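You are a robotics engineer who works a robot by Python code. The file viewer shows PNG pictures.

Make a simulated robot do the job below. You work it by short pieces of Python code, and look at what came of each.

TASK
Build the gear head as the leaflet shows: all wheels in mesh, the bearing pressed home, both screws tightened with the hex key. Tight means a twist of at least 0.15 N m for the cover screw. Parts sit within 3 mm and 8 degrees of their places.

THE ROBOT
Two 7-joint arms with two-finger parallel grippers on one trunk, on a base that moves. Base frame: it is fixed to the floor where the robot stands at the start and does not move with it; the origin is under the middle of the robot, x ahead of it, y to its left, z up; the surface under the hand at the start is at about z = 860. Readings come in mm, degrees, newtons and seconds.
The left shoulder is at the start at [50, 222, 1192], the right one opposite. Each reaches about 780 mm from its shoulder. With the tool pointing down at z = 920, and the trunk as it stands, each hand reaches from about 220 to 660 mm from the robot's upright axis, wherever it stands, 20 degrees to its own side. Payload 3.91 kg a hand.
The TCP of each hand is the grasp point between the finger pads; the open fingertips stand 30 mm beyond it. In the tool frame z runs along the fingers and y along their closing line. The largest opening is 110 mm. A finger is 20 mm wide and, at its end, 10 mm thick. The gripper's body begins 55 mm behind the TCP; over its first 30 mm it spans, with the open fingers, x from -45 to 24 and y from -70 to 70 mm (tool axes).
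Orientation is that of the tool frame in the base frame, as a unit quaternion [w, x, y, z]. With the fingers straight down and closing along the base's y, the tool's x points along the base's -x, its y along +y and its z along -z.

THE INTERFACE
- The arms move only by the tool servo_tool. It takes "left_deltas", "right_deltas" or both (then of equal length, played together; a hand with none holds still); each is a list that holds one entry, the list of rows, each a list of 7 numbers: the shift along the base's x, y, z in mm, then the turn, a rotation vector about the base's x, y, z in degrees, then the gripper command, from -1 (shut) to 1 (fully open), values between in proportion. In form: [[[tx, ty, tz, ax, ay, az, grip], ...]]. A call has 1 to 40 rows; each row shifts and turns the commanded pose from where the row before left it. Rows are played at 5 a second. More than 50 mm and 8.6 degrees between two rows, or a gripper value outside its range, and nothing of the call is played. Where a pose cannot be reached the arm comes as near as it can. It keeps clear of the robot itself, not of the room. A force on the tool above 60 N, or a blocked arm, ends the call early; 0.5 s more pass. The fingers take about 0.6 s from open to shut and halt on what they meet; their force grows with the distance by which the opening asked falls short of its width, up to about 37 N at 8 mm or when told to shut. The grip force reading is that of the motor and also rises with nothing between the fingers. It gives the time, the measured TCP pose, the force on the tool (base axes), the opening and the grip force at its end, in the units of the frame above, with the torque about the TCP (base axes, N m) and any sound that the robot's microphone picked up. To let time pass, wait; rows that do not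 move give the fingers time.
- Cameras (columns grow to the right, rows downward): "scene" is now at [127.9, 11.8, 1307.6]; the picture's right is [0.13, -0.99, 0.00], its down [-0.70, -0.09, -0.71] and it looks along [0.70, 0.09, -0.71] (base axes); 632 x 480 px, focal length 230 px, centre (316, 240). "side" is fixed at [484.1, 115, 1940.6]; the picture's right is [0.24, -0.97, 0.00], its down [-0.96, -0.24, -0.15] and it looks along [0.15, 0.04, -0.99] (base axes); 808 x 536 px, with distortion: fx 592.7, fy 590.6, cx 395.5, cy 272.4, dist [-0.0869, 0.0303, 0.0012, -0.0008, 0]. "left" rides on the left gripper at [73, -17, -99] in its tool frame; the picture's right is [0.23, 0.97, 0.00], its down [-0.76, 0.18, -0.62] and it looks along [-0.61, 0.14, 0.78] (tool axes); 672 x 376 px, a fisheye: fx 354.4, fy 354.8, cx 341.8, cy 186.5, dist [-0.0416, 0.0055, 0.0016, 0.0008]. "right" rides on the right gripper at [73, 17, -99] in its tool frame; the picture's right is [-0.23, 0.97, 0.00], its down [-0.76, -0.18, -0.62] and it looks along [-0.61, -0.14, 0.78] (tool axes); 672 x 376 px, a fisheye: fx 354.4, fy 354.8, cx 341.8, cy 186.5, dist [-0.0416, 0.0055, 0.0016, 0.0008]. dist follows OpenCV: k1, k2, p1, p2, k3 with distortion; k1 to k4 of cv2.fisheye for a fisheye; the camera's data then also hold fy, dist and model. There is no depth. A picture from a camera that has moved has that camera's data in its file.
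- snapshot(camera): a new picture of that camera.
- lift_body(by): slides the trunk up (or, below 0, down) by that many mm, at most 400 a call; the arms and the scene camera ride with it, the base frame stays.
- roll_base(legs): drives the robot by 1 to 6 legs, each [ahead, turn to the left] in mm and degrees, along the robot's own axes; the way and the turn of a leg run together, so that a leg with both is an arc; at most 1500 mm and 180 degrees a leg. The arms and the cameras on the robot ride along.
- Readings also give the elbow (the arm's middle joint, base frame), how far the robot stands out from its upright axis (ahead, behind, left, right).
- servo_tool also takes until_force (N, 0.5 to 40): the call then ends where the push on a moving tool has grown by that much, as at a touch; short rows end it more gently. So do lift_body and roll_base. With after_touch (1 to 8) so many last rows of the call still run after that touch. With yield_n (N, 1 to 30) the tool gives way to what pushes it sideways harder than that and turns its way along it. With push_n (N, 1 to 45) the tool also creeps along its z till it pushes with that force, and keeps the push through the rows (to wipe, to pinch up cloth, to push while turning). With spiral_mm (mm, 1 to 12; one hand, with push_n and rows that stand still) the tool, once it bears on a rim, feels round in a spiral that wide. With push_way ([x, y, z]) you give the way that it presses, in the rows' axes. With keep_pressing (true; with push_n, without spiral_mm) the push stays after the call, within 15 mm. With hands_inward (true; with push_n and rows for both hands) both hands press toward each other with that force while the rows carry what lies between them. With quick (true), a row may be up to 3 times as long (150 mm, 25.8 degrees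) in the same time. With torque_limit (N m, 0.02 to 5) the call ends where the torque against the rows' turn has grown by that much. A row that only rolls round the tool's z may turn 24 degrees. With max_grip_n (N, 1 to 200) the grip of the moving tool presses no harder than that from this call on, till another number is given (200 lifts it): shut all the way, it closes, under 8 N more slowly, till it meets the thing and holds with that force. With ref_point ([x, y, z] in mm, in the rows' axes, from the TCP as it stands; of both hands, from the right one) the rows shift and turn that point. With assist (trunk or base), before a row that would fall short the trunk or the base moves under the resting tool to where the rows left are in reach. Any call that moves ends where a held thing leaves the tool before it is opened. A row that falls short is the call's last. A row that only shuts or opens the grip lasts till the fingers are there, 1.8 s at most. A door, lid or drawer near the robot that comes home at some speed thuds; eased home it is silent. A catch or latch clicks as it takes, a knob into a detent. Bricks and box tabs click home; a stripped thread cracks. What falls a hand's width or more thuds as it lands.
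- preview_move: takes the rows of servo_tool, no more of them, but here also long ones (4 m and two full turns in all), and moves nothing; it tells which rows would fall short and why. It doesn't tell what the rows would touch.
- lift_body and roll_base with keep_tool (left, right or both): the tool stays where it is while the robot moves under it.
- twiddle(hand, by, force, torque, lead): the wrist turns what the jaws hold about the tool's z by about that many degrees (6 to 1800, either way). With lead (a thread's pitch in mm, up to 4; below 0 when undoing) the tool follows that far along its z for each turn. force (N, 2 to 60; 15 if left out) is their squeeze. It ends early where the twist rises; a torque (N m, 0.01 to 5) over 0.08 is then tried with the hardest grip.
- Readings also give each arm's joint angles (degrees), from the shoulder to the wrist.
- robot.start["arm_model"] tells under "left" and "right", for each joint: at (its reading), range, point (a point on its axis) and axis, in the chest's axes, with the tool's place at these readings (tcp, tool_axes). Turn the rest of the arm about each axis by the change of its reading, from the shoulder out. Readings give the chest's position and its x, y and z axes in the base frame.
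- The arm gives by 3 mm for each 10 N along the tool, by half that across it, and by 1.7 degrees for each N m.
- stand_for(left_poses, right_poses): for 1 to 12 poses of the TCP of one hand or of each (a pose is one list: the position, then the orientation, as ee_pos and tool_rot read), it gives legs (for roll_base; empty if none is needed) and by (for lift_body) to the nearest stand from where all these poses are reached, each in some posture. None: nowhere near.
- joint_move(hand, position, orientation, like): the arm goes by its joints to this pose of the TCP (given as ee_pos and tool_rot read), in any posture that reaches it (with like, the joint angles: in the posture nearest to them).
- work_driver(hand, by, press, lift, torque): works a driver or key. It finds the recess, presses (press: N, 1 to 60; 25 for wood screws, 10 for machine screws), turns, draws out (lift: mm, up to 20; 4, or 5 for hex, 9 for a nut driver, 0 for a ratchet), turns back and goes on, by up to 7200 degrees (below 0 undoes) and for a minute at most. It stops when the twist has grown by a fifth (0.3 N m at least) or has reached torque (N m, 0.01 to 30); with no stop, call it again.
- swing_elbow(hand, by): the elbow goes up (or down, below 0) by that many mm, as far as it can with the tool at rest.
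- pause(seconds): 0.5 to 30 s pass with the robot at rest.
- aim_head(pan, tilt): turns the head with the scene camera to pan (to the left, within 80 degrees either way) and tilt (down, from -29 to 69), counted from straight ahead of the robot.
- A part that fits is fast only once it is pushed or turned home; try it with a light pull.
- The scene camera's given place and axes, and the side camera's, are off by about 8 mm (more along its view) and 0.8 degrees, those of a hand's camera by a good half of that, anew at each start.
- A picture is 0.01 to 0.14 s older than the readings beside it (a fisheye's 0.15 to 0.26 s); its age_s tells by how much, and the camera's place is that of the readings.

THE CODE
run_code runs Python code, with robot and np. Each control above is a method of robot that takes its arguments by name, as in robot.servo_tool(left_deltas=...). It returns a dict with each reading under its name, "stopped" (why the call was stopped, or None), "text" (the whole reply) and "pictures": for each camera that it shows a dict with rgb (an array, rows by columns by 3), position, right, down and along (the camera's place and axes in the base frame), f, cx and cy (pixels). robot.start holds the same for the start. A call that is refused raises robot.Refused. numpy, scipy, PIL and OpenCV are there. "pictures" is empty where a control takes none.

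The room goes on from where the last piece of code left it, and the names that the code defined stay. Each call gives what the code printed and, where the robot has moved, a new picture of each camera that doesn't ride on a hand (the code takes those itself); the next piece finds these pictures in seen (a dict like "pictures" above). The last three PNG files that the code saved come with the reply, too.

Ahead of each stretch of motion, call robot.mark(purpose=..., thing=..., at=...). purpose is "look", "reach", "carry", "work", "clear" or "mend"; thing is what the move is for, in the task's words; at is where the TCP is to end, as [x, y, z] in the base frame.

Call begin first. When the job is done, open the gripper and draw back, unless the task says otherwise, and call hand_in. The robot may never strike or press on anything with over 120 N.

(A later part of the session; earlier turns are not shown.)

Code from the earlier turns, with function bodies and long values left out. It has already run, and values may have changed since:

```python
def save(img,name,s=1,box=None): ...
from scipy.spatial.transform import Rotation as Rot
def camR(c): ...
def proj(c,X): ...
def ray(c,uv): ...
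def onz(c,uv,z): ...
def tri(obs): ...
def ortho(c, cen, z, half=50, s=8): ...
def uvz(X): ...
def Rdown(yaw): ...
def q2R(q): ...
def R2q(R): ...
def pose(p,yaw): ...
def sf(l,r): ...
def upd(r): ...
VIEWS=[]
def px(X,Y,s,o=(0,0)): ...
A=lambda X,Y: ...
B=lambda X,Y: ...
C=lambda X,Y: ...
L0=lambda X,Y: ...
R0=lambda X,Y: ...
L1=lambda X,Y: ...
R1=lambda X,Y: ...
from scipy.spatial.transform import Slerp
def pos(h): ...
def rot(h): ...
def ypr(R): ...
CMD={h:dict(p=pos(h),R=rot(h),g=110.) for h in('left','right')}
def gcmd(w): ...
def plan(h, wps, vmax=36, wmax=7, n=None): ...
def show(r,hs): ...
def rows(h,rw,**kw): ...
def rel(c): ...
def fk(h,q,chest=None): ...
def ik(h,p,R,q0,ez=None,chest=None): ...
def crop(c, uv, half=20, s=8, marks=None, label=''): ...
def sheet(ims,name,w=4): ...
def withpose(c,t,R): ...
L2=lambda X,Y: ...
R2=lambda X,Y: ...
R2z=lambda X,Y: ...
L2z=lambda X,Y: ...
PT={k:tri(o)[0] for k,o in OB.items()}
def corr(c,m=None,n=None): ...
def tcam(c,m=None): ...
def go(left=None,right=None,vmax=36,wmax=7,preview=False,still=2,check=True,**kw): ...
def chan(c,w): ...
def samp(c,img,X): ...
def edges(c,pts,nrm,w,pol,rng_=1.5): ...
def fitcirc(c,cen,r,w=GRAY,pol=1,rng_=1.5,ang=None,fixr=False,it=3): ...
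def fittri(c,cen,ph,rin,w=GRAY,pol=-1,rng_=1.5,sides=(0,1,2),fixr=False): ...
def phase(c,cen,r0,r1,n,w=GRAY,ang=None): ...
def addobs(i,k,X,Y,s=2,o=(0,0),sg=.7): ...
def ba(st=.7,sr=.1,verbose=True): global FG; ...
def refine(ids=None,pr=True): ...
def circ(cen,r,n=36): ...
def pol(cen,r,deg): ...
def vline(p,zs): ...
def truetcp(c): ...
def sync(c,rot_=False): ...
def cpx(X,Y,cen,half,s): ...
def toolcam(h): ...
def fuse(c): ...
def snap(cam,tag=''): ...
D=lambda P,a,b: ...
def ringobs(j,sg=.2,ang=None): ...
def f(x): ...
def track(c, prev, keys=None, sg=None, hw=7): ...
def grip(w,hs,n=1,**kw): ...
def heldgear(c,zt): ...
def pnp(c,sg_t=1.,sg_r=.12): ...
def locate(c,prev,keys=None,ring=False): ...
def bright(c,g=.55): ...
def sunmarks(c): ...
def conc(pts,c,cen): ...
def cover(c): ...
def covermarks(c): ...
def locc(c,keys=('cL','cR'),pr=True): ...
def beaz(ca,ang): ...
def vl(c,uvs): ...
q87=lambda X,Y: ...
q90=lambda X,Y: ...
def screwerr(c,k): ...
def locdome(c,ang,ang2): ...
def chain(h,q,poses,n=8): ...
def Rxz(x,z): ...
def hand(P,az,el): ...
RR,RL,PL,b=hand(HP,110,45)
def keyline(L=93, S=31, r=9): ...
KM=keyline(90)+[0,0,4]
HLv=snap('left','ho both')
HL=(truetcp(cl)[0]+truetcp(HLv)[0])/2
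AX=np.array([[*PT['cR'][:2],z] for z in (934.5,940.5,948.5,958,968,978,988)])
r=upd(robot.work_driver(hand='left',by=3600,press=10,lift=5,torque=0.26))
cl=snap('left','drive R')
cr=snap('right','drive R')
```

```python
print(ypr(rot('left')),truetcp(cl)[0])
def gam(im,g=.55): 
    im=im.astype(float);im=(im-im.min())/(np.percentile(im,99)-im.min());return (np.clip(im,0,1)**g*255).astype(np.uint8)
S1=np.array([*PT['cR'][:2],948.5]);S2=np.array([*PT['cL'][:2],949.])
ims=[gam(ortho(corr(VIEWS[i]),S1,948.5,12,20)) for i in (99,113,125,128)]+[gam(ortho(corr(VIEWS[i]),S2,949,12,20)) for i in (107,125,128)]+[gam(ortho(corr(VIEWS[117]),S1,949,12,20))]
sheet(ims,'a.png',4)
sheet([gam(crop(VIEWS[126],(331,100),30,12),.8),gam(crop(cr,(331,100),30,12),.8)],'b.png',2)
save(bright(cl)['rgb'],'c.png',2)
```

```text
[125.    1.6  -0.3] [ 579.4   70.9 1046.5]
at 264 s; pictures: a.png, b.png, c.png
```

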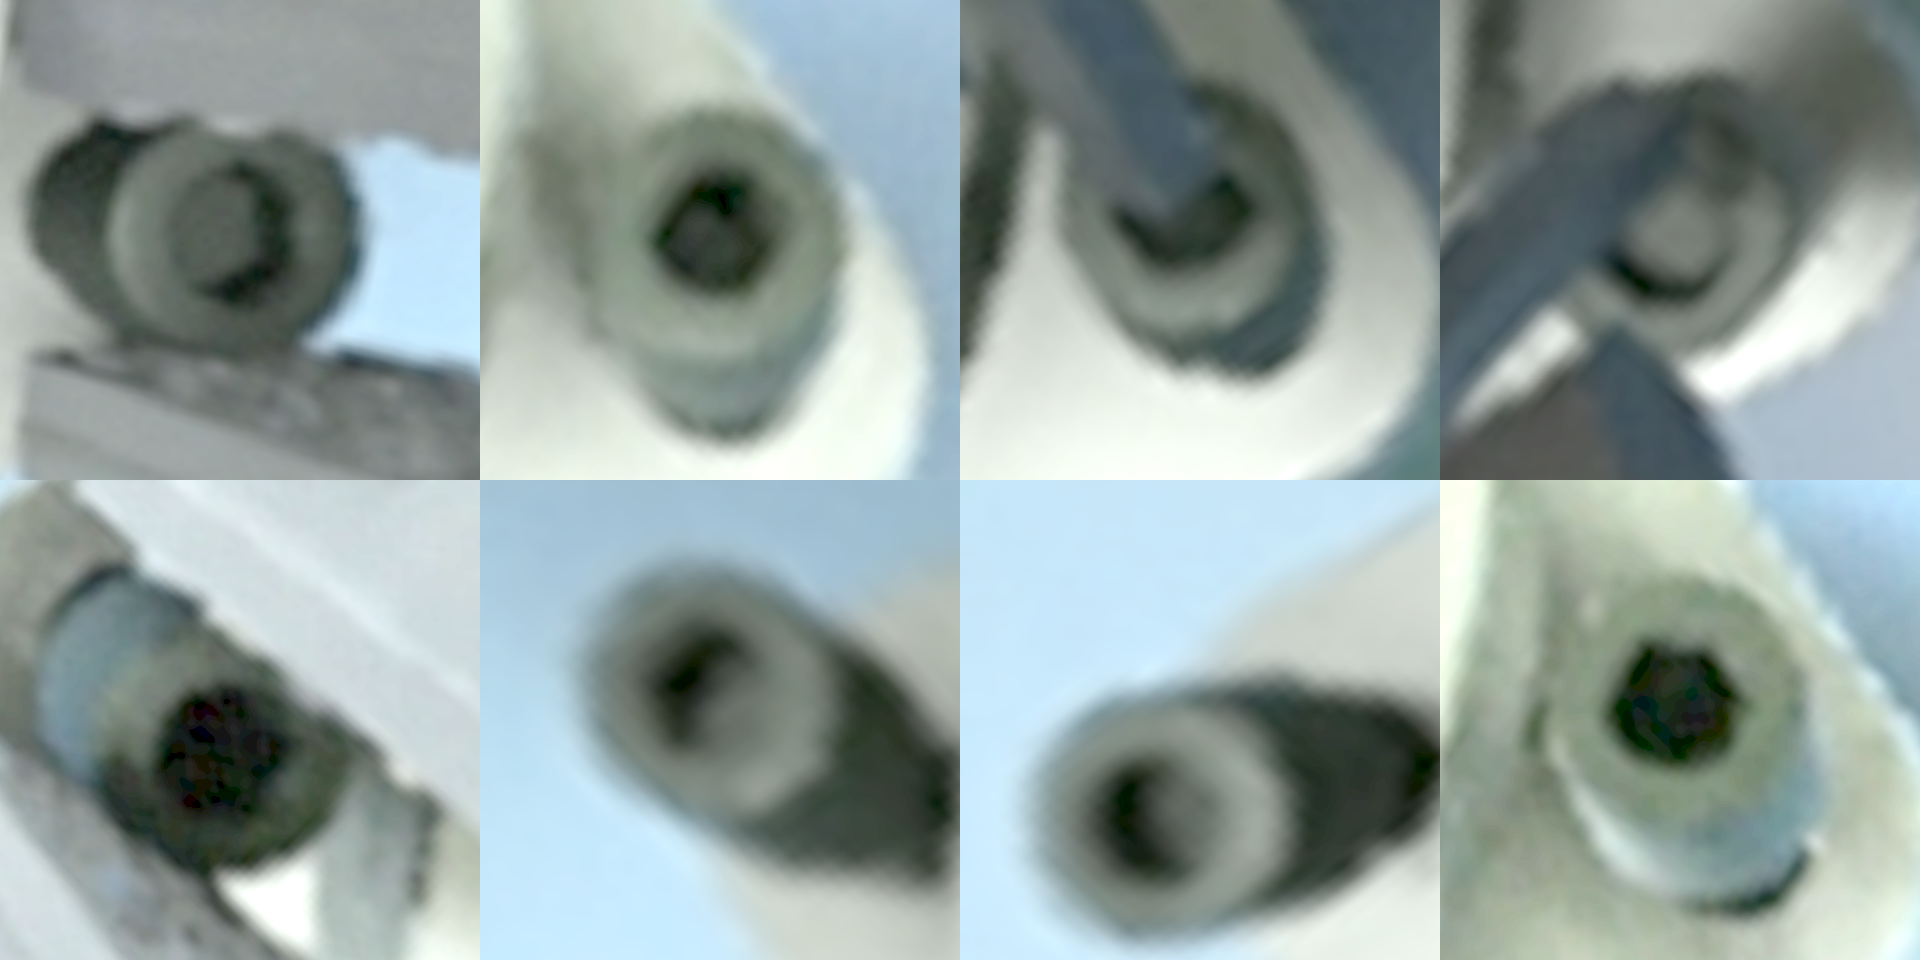

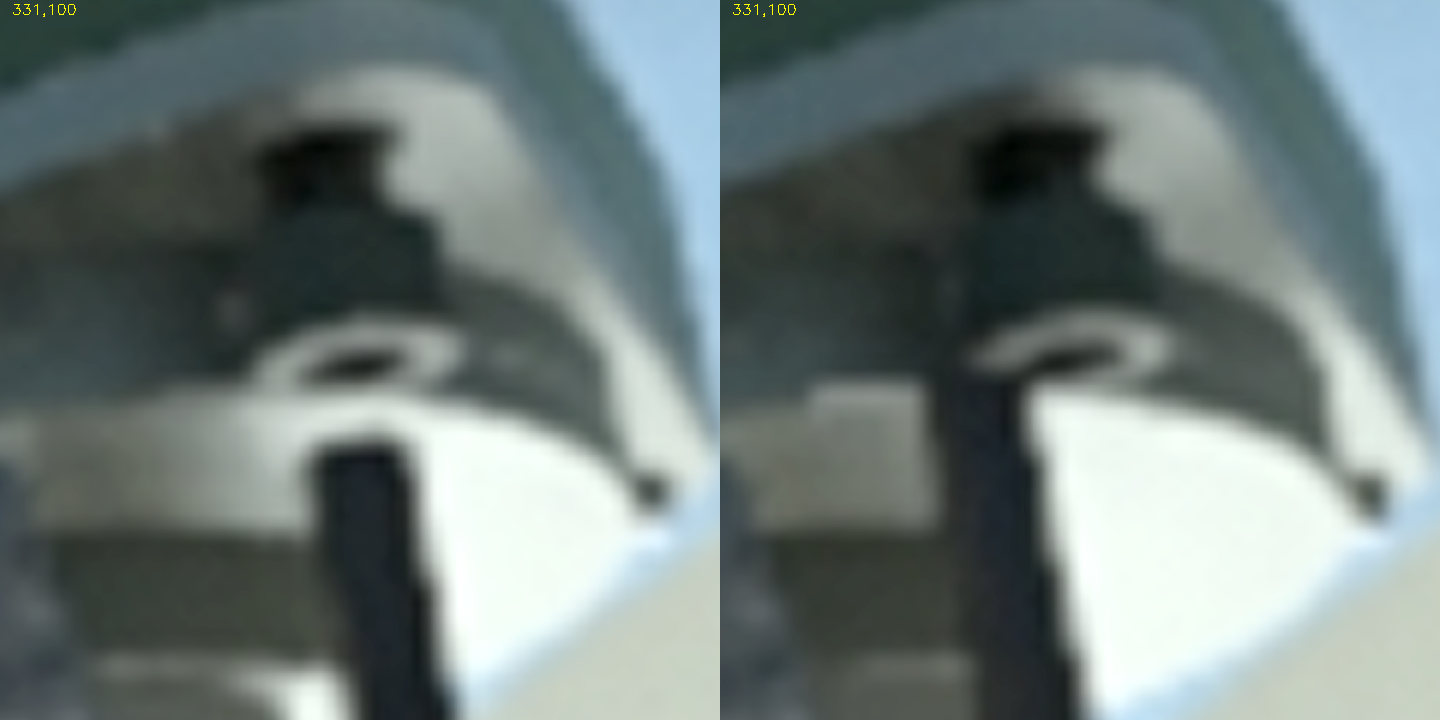

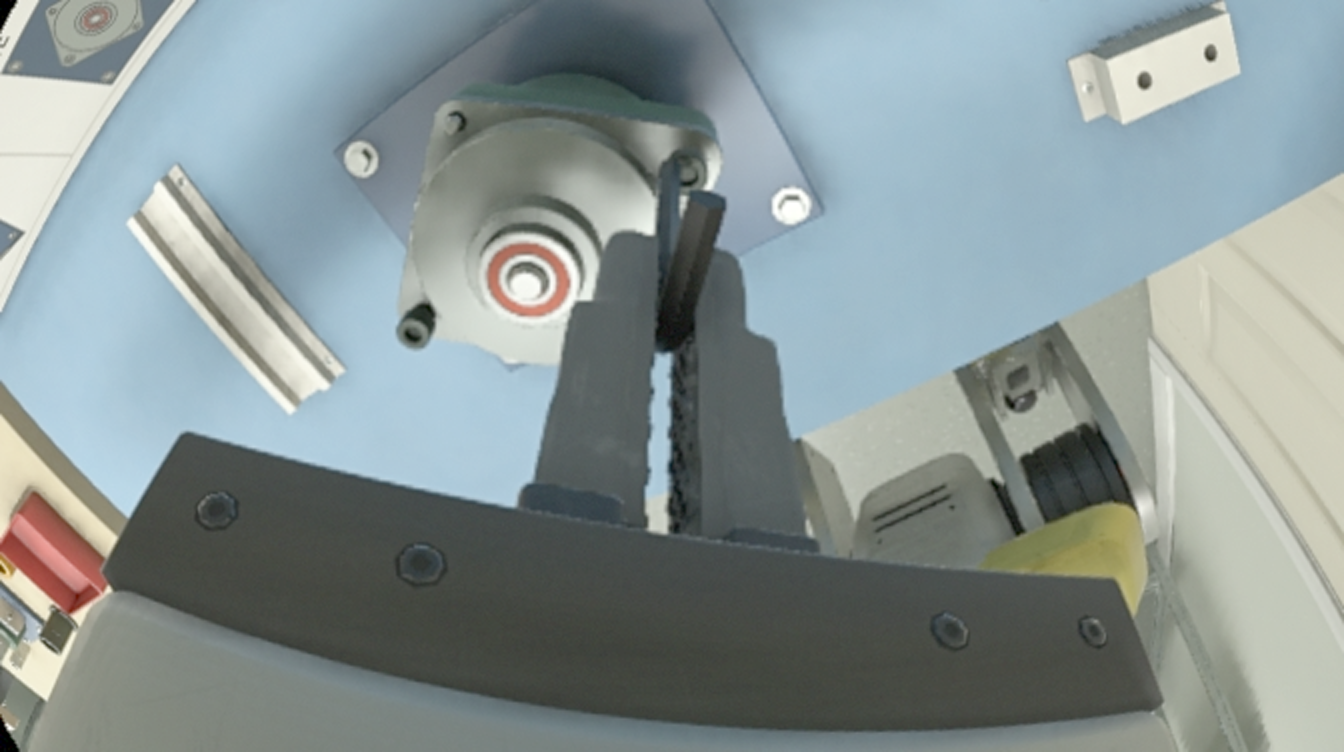

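```python
cd=snap('side');cs=snap('scene')
sheet([crop(cd,(445,145),32,12),crop(cs,(202,168),24,16)],'a.png',2)
print([(v['id'],v['cam'],v['tag']) for v in VIEWS[:40]])
# averaged hand pictures to beat the grain
def avg(cam,n=8,tag=''):
    c=snap(cam,tag);a=c['rgb'].astype(float)
    for i in range(n-1): a+=robot.snapshot(camera=cam)['pictures'][cam]['rgb']
    c['rgb']=(a/n).round().astype(np.uint8);return c
cl2=avg('left');print(np.abs(cl2['rgb'].astype(int)-cl['rgb']).mean())
sheet([gam(crop(cl2,(342,88),20,20)),gam(crop(VIEWS[125],(336,82),20,20))],'b.png',2)
```

```text
Traceback (most recent call last):
  File "code107", line 3, in <module>
    print([(v['id'],v['cam'],v['tag']) for v in VIEWS[:40]])
                             ~^^^^^^^
KeyError: 'tag'
at 264 s; pictures: a.png
```

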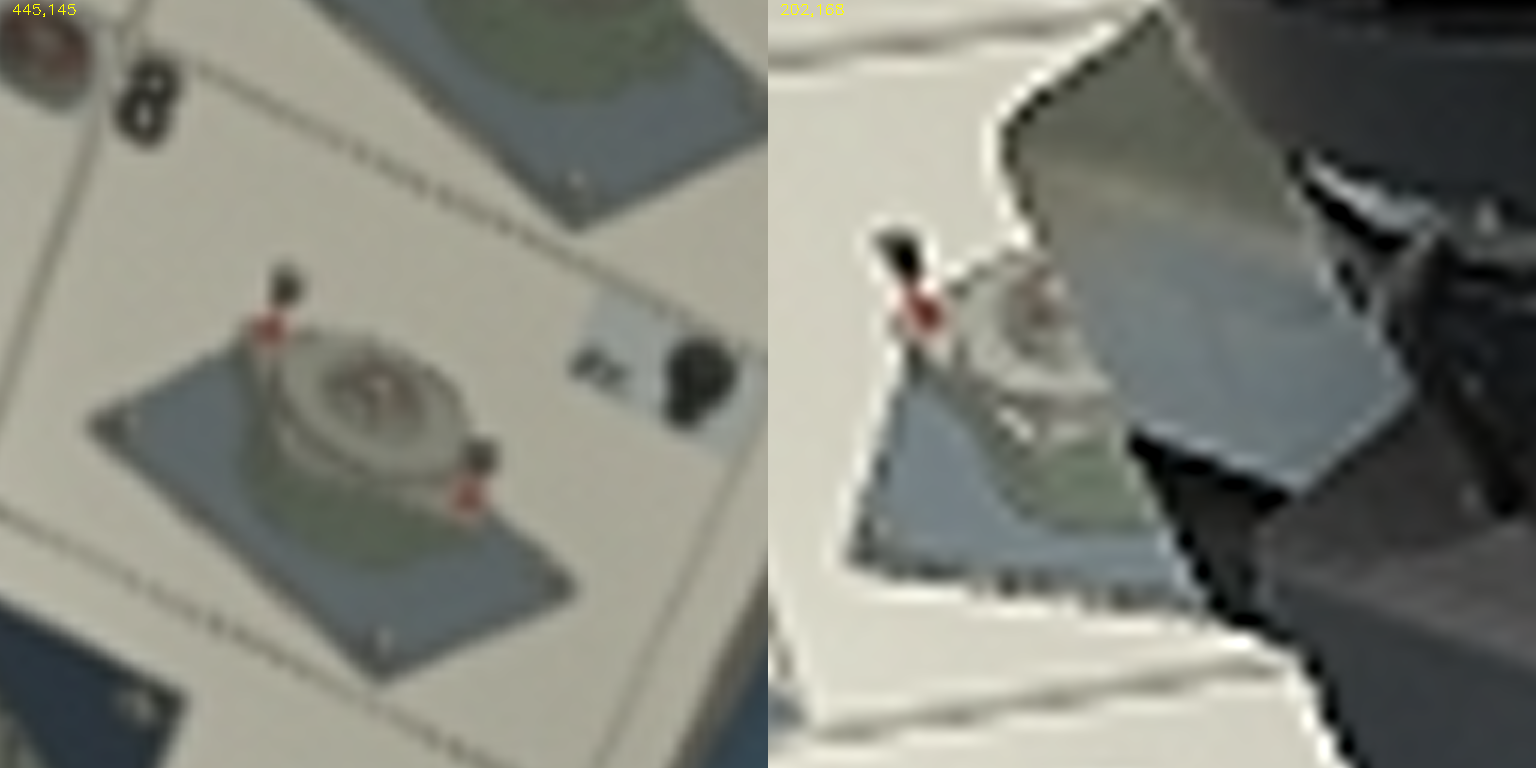

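```python
def avg(cam,n=8,tag=''):
    c=snap(cam,tag);a=c['rgb'].astype(float)
    for i in range(n-1): a+=robot.snapshot(camera=cam)['pictures'][cam]['rgb']
    c['rgb']=(a/n).round().astype(np.uint8);return c
cl2=avg('left');print(cl2['id'],np.abs(cl2['rgb'].astype(int)-cl['rgb']).mean())
sheet([gam(crop(cl2,(342,88),20,20),.8),gam(crop(VIEWS[125],(336,82),20,20),.8)],'b.png',2)
o=[]
for a,b_ in((125,126),(128,129)):
    pL,RL_=truetcp(VIEWS[a]);M=np.r_[KM,[[sx*10,sy*y,z] for sx in(-1,1) for sy in(-1,1) for y in (3,13) for z in(31,15)]]
    o.append(gam(crop(VIEWS[b_],(340,165),80,6,proj(corr(VIEWS[b_]),pL+RL_.apply(M))),.8))
sheet(o,'a.png',2)
```

```text
132 2.713383358662614
at 264 s; pictures: b.png, a.png
```

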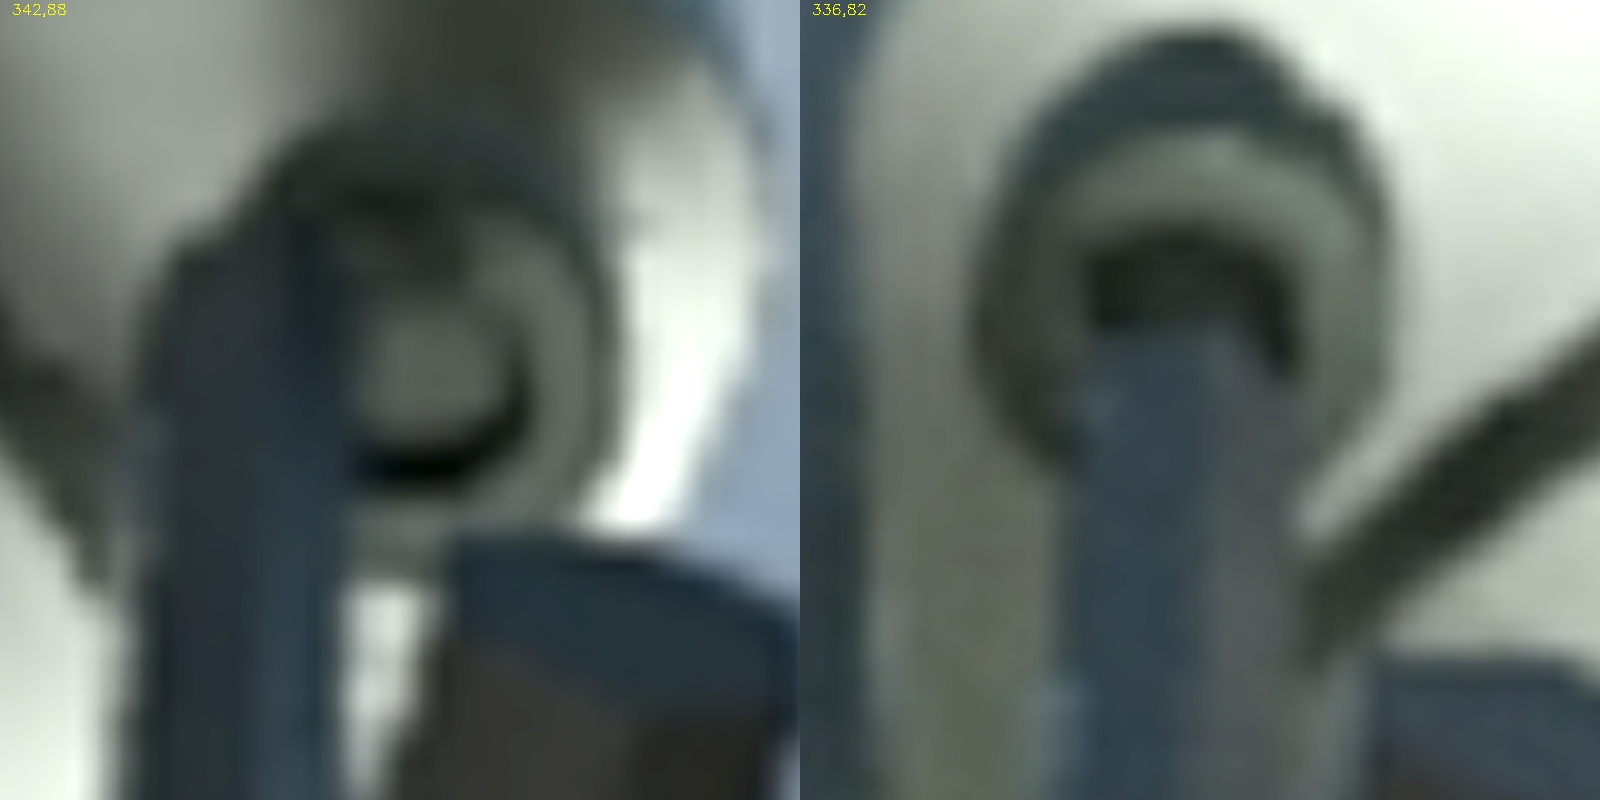

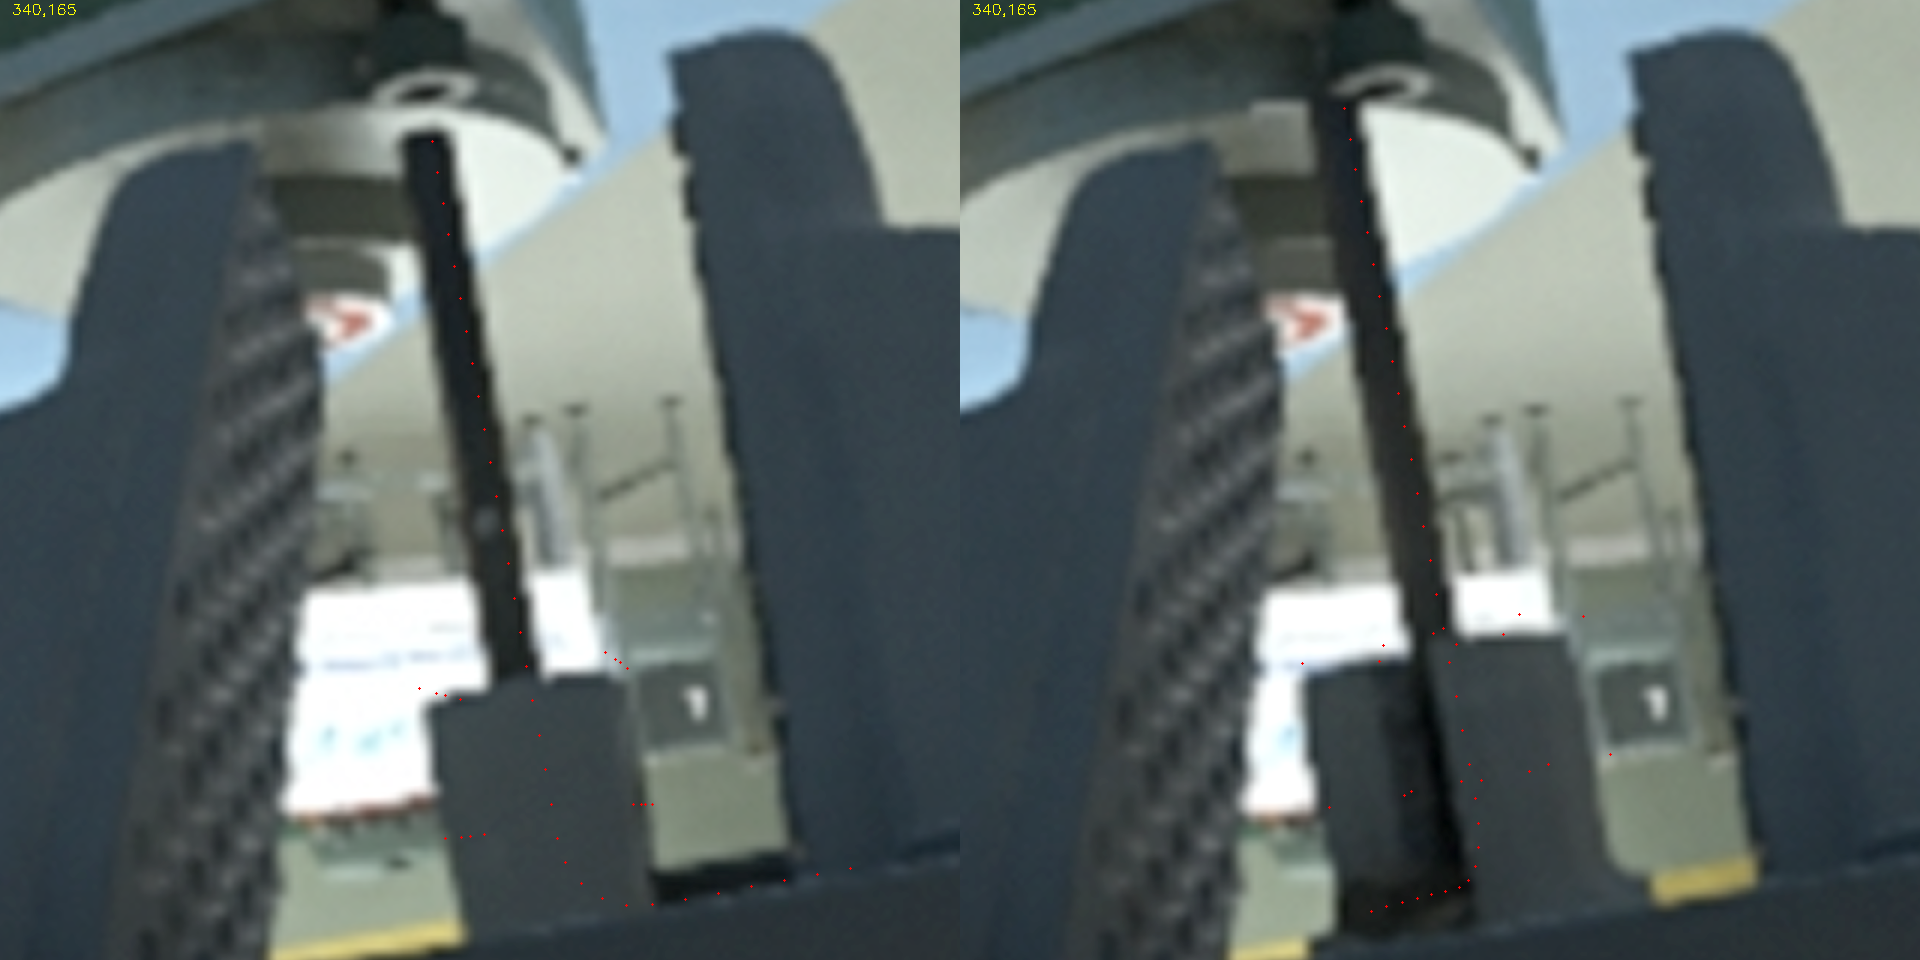

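```python
TIP=np.array([-.7,0,97.5])
hd=onz(tcam(cl2),cpx(418,378,(342,88),20,20),97.5)[0];print('head in tool',hd)
pL,RL_=truetcp(cl2);Hd=pL+RL_.apply(hd);print(Hd)
CMD['left']=dict(p=pL+[0,0,-1],R=RL_,g=0)
Rt=Rdown(233);tg=Hd+[0,0,9]-Rt.apply(TIP)
robot.mark(purpose='mend',thing='hex key',at=[float(x) for x in tg])
go(left=[(pL+[0,0,6],RL_,0),(tg,Rt,0)],vmax=5,wmax=8)
cl=avg('left',8,'over R2');cr=avg('right',8,'over R2');print(cl['id'],truetcp(cl)[0])
sheet([gam(crop(cl,(336,80),24,16,proj(tcam(cl),[TIP,TIP+[0,0,9]])),.8),gam(crop(cr,(331,104),24,16),.8)],'a.png',2)
```

```text
head in tool [-2.4  5.3 97.5]
[575.8  67.8 949. ]
left p [ 575.4   68.7 1054.8] cmd [ 576.2   68.4 1055.5] ypr [-127.4    0.2   -0.3] F [0.7, 0.8, -0.4] T [-0.04, -0.03, 0.03] open 5.7 gf 37.2 
   q [105.2, 10.6, -96.2, 99.3, -75.5, 84.7, 149.8] elb [592.9, 355.2, 1266.3]
stopped: None | clock: 267.8 | left_mean force: [-0.01, -0.08, -0.32] | right_mean force: [-0.36, 0.01, -0.05] | left joints allow a turn about the tool's z of: [320.0, -70.0] | chest position: [216.5, 160.6, 1192.3]
133 [ 574.7   68.9 1055. ]
at 268 s; pictures: scene, side, a.png
```

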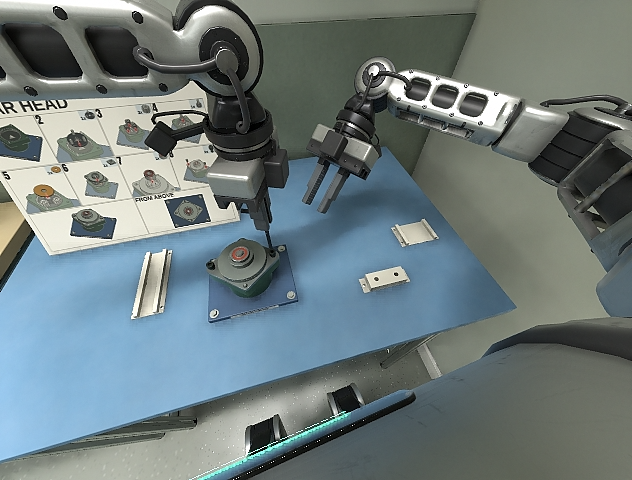

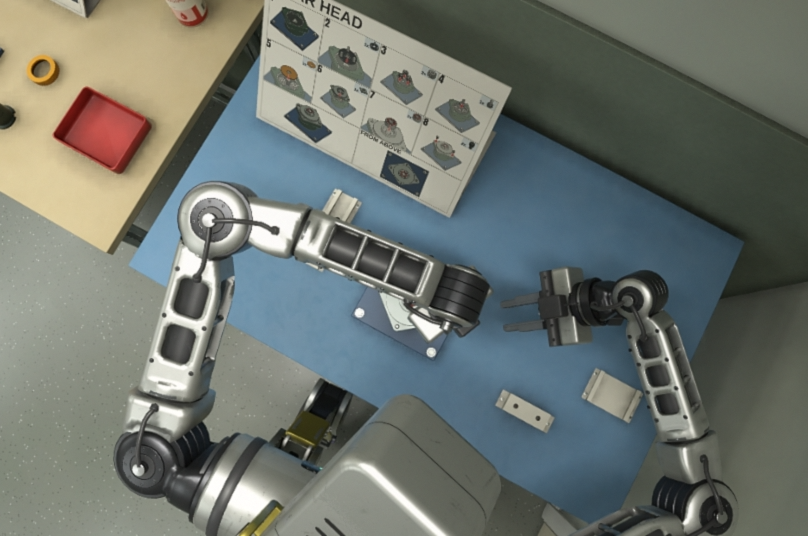

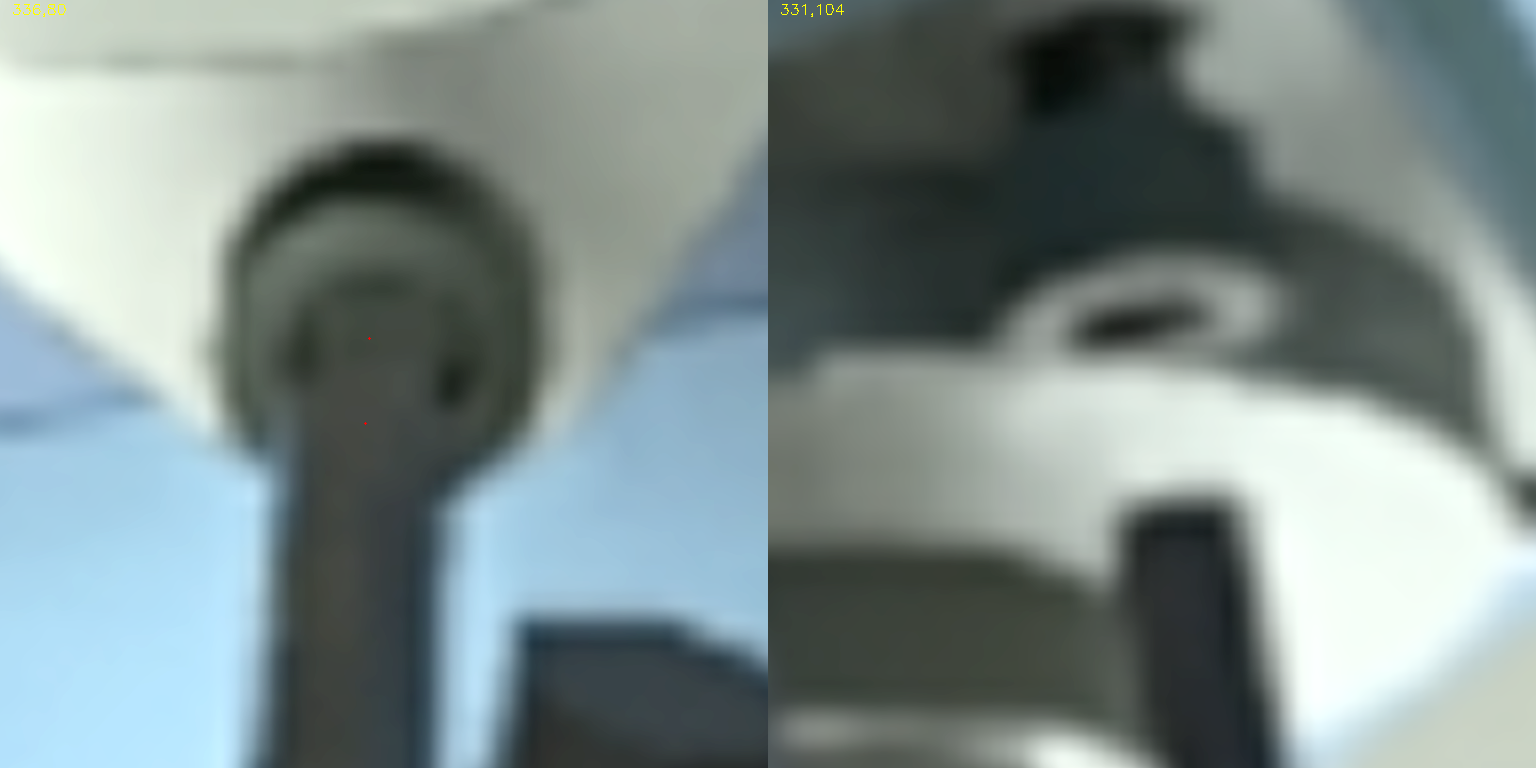

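```python
sync(cl,True)
hd=onz(tcam(cl),cpx(382,347,(336,80),24,16),106.3)[0];print(hd-TIP)
d=CMD['left']['R'].apply([0,.45,0])
robot.mark(purpose='work',thing='first screw with the hex key',at=[575.3,68.5,1042])
r=rows('left',[[d[0],d[1],-3,0,0,0],[0,0,-3,0,0,0]]+[[0,0,-1,0,0,0]]*9+[[0]*6]*2,until_force=5)
def look(tag=''):
    global cl,cr
    cl=avg('left',4,tag);cr=avg('right',4,tag);print(cl['id'],truetcp(cl)[0])
    sheet([gam(crop(cl,(336,84),24,16,proj(tcam(cl),[TIP,TIP+[0,0,-4]])),.8),gam(crop(cr,(331,100),24,16),.8)],'a.png',2)
look()
```

```text
sync left true [ 574.7   68.9 1055. ] [-127.4    0.2   -0.3] cmd was [ 576.2   68.4 1055.5] [-127.    0.    0.]
[-0.2  0.6  8.8]
left p [ 576.3   67.2 1046.8] cmd [ 576.3   67.2 1046.8] ypr [-127.5    0.2   -0.3] F [0.2, 0.1, 0.2] T [-0.01, 0.01, 0.0] open 5.7 gf 37.0 
   q [104.3, 10.4, -97.0, 99.2, -76.5, 83.9, 149.8] elb [595.2, 350.8, 1263.8]
stopped: stopped in row 9 (left hand): the force on the tool changed by as much as was asked; the commanded pose now lies on the row's line, as far along as the tool got | clock: 270.2 | left joints allow a turn about the tool's z of: [320.0, -20.0] | chest position: [216.5, 160.6, 1192.3] | stopped in row 9 (left hand): the force on the tool changed by as much as was asked; the commanded pose now lies on the row's line, as far along as the tool got
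135 [ 575.6   68.  1046.3]
at 270 s; pictures: scene, side, a.png
```

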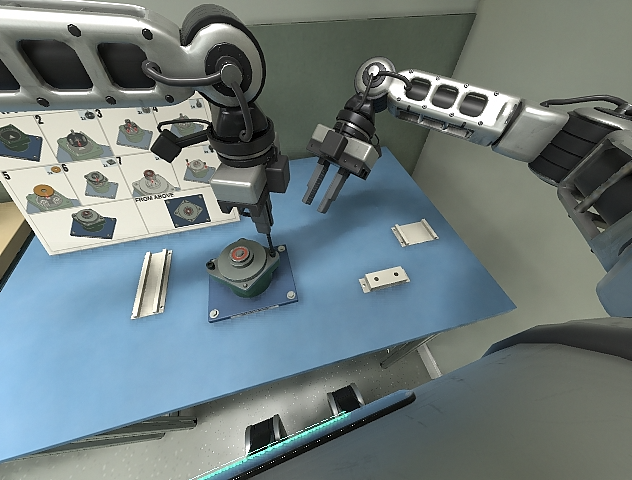

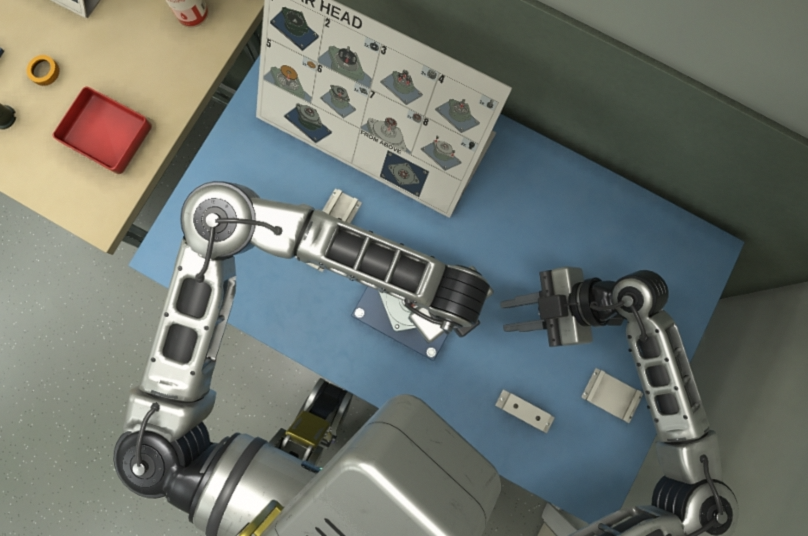

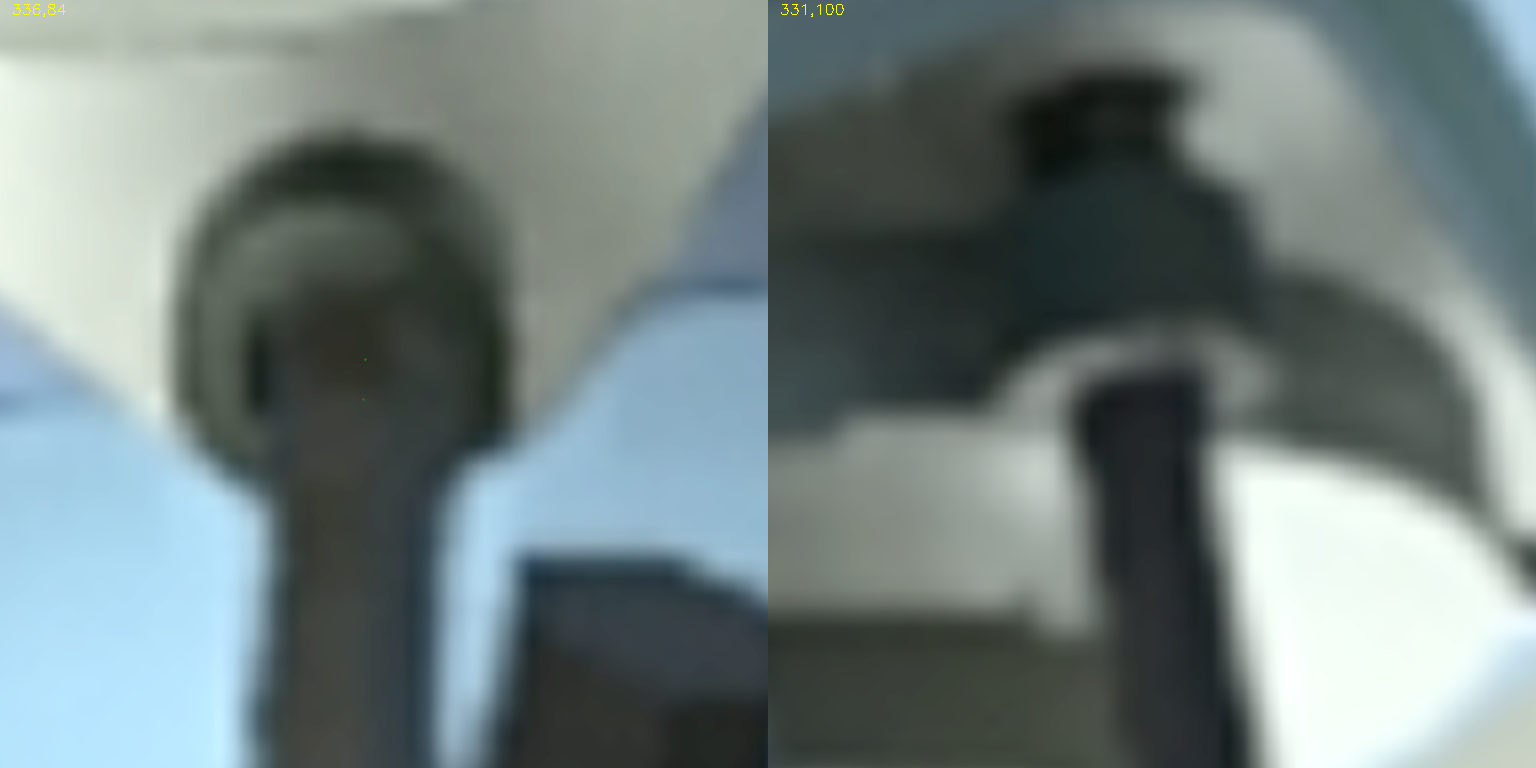

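```python
e=.9*np.array([np.cos(np.radians(110)),np.sin(np.radians(110))])
r=rows('left',[[*e*.6,0,0,0,0],[*e*.4,-.3,0,0,0],[0,0,-.6,0,0,0],[0,0,-.6,0,0,0]]+[[0]*6]*2);look()
```

```text
left p [ 576.3   68.6 1046. ] cmd [ 576.    68.  1045.3] ypr [-127.5    0.2   -0.3] F [-1.0, -1.1, 4.8] T [0.02, 0.03, 0.02] open 5.7 gf 37.0 
   q [104.3, 10.6, -97.0, 99.3, -76.6, 83.9, 149.7] elb [594.2, 352.1, 1264.8]
stopped: None | clock: 271.5 | left_mean force: [-0.54, 0.35, 4.67] | right_mean force: [-0.41, 0.61, -0.11] | left joints allow a turn about the tool's z of: [320.0, -20.0] | chest position: [216.3, 160.6, 1192.3]
137 [ 575.3   68.7 1046.1]
at 272 s; pictures: scene, side, a.png
```

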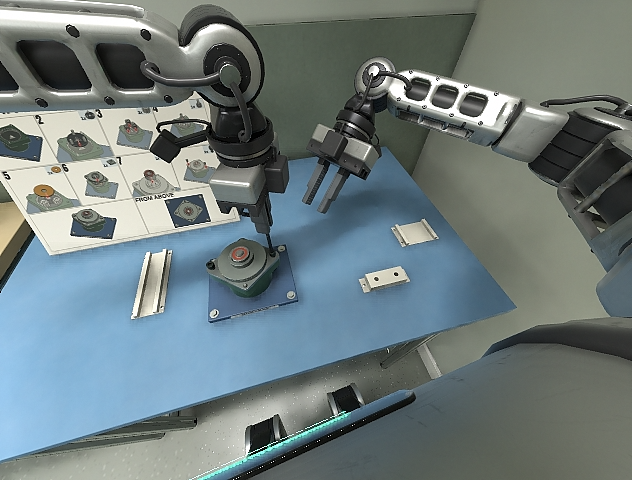

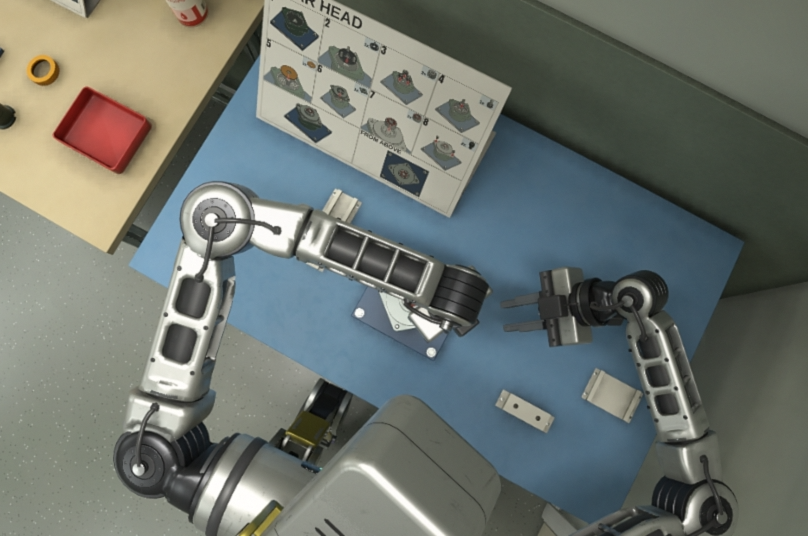

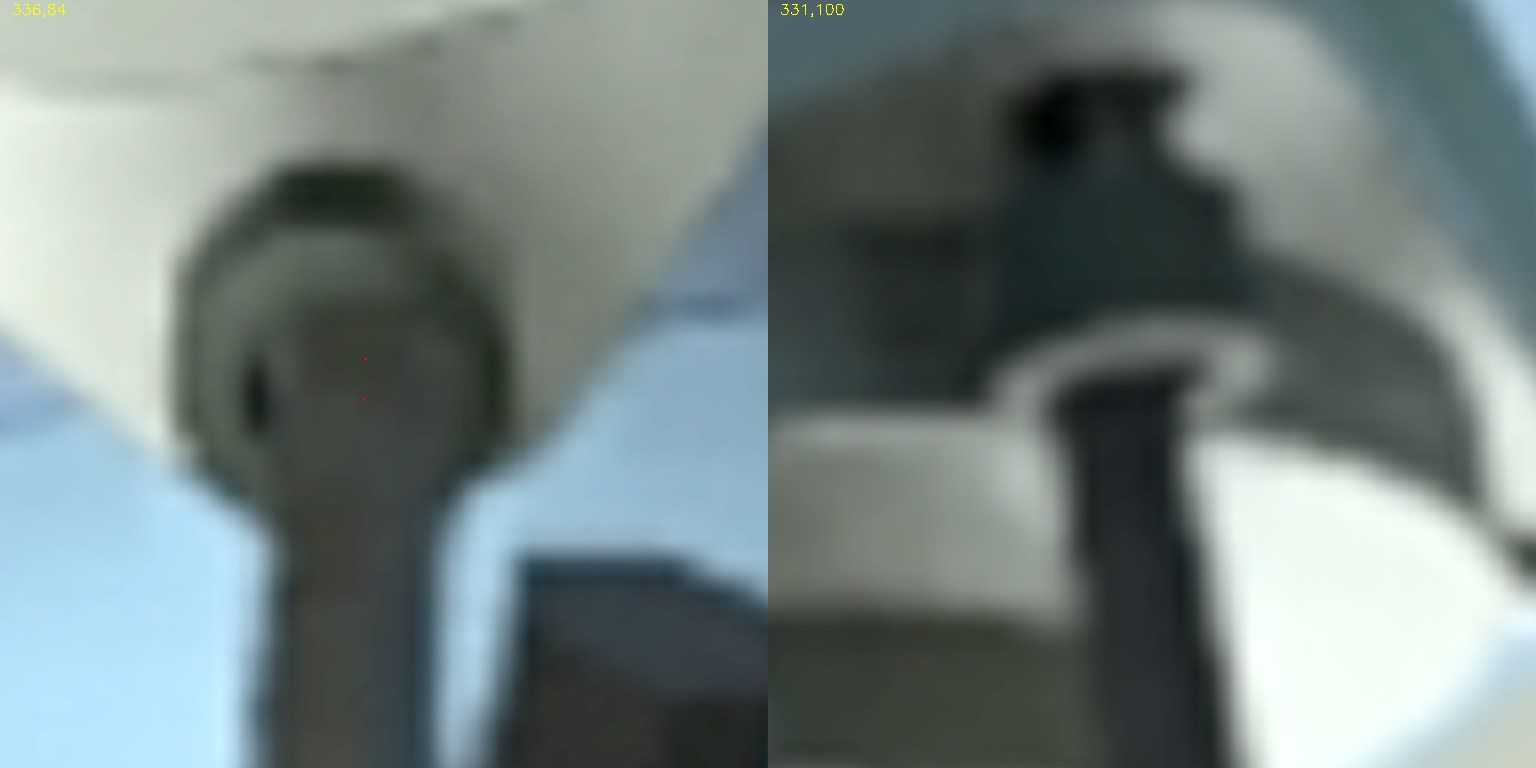

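```python
n=22;t=np.arange(n+1);rad=.8*np.minimum(1,np.minimum(t,n-t)/3)
xy=np.c_[rad*np.cos(t*2*np.pi/5),rad*np.sin(t*2*np.pi/5)]+np.minimum(t/2,1)[:,None]*[-.9,.35];d=np.diff(xy,axis=0)
rp=[float(x) for x in rot('left').apply(TIP)]
r=rows('left',[[*d[i],0,0,0,-3 if i>1 else 0] for i in range(n)]+[[0]*6]*2,push_n=5,ref_point=rp);look()
```

```text
left p [ 575.8   68.6 1040.7] cmd [ 575.8   68.6 1040.7] ypr [172.7   0.5   0.2] F [1.4, 0.1, 3.7] T [-0.07, -0.19, 0.01] open 5.7 gf 37.7 
   q [100.6, 11.3, -93.8, 100.6, -80.6, 86.2, 91.5] elb [597.8, 358.7, 1246.3]
stopped: None | clock: 276.5 | left_mean force: [1.93, -1.09, 4.5] | right_mean force: [0.23, 0.01, 0.0] | left joints allow a turn about the tool's z of: [260.0, -80.0] | chest position: [216.5, 160.5, 1192.3]
139 [ 574.6   69.5 1040.3]
at 277 s; pictures: scene, side, a.png
```

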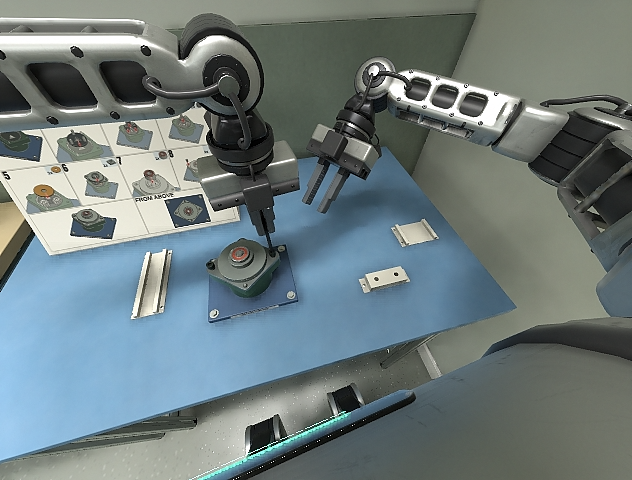

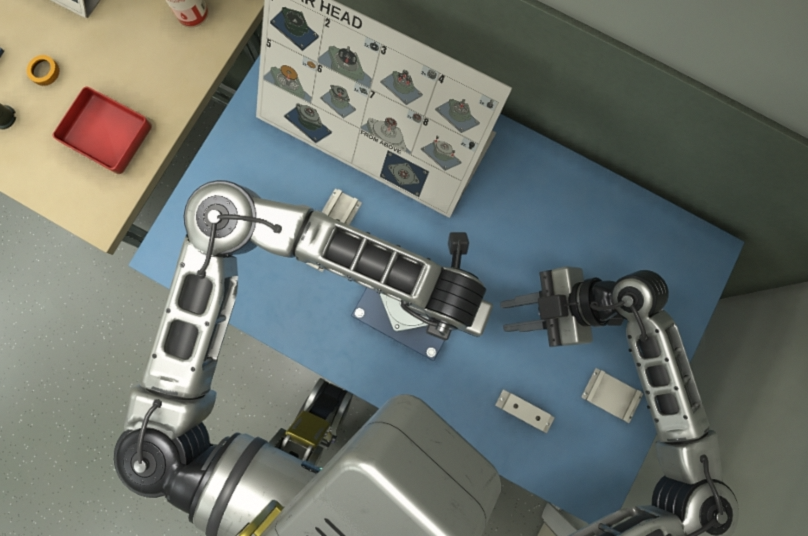

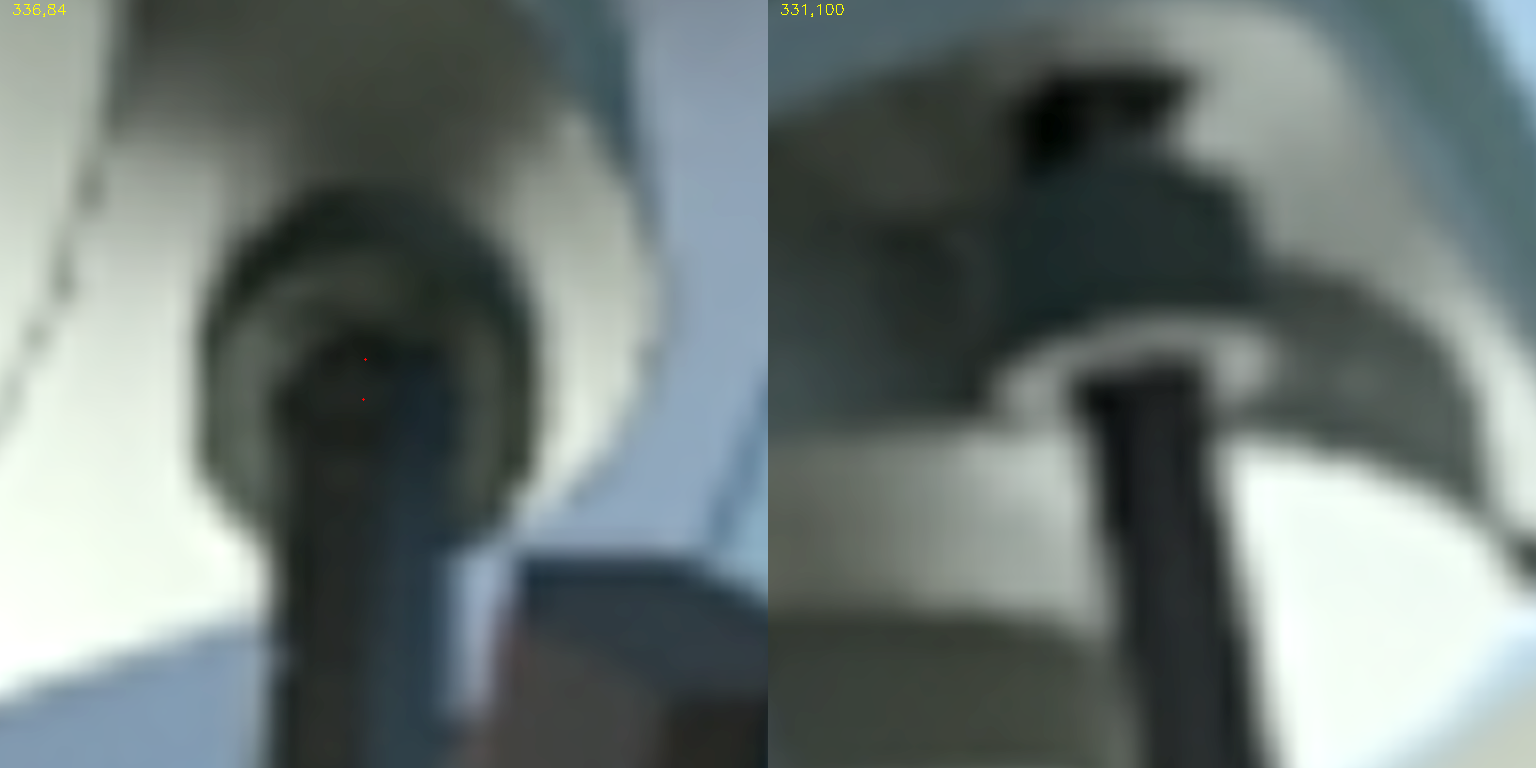

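```python
def rollrows(deg,step=22):
    n=int(np.ceil(abs(deg)/step))+1;w=np.ones(n);w[0]=w[-1]=.5;w=w/w.sum()*deg
    return [[0,0,0,0,0,a] for a in w]
r=rows('left',[[.6,-.35,0,0,0,-5]]+rollrows(-235)+[[0]*6]*2,push_n=5,torque_limit=.2);look()
```

```text
left p [ 574.4   68.  1040.5] cmd [ 574.4   68.  1040.5] ypr [-67.6  -0.    0.2] F [0.5, -0.2, 4.2] T [-0.06, 0.01, 0.04] open 5.7 gf 37.0 
   q [92.6, 11.0, -85.7, 100.3, -86.7, 94.3, -147.9] elb [603.2, 358.1, 1208.6]
stopped: None | clock: 279.8 | left_mean force: [-0.04, 0.13, 3.77] | right_mean force: [0.12, 0.48, 0.29] | left joints allow a turn about the tool's z of: [20.0, -320.0] | chest position: [216.3, 160.6, 1192.3]
141 [ 573.8   68.  1040.2]
at 280 s; pictures: scene, side, a.png
```

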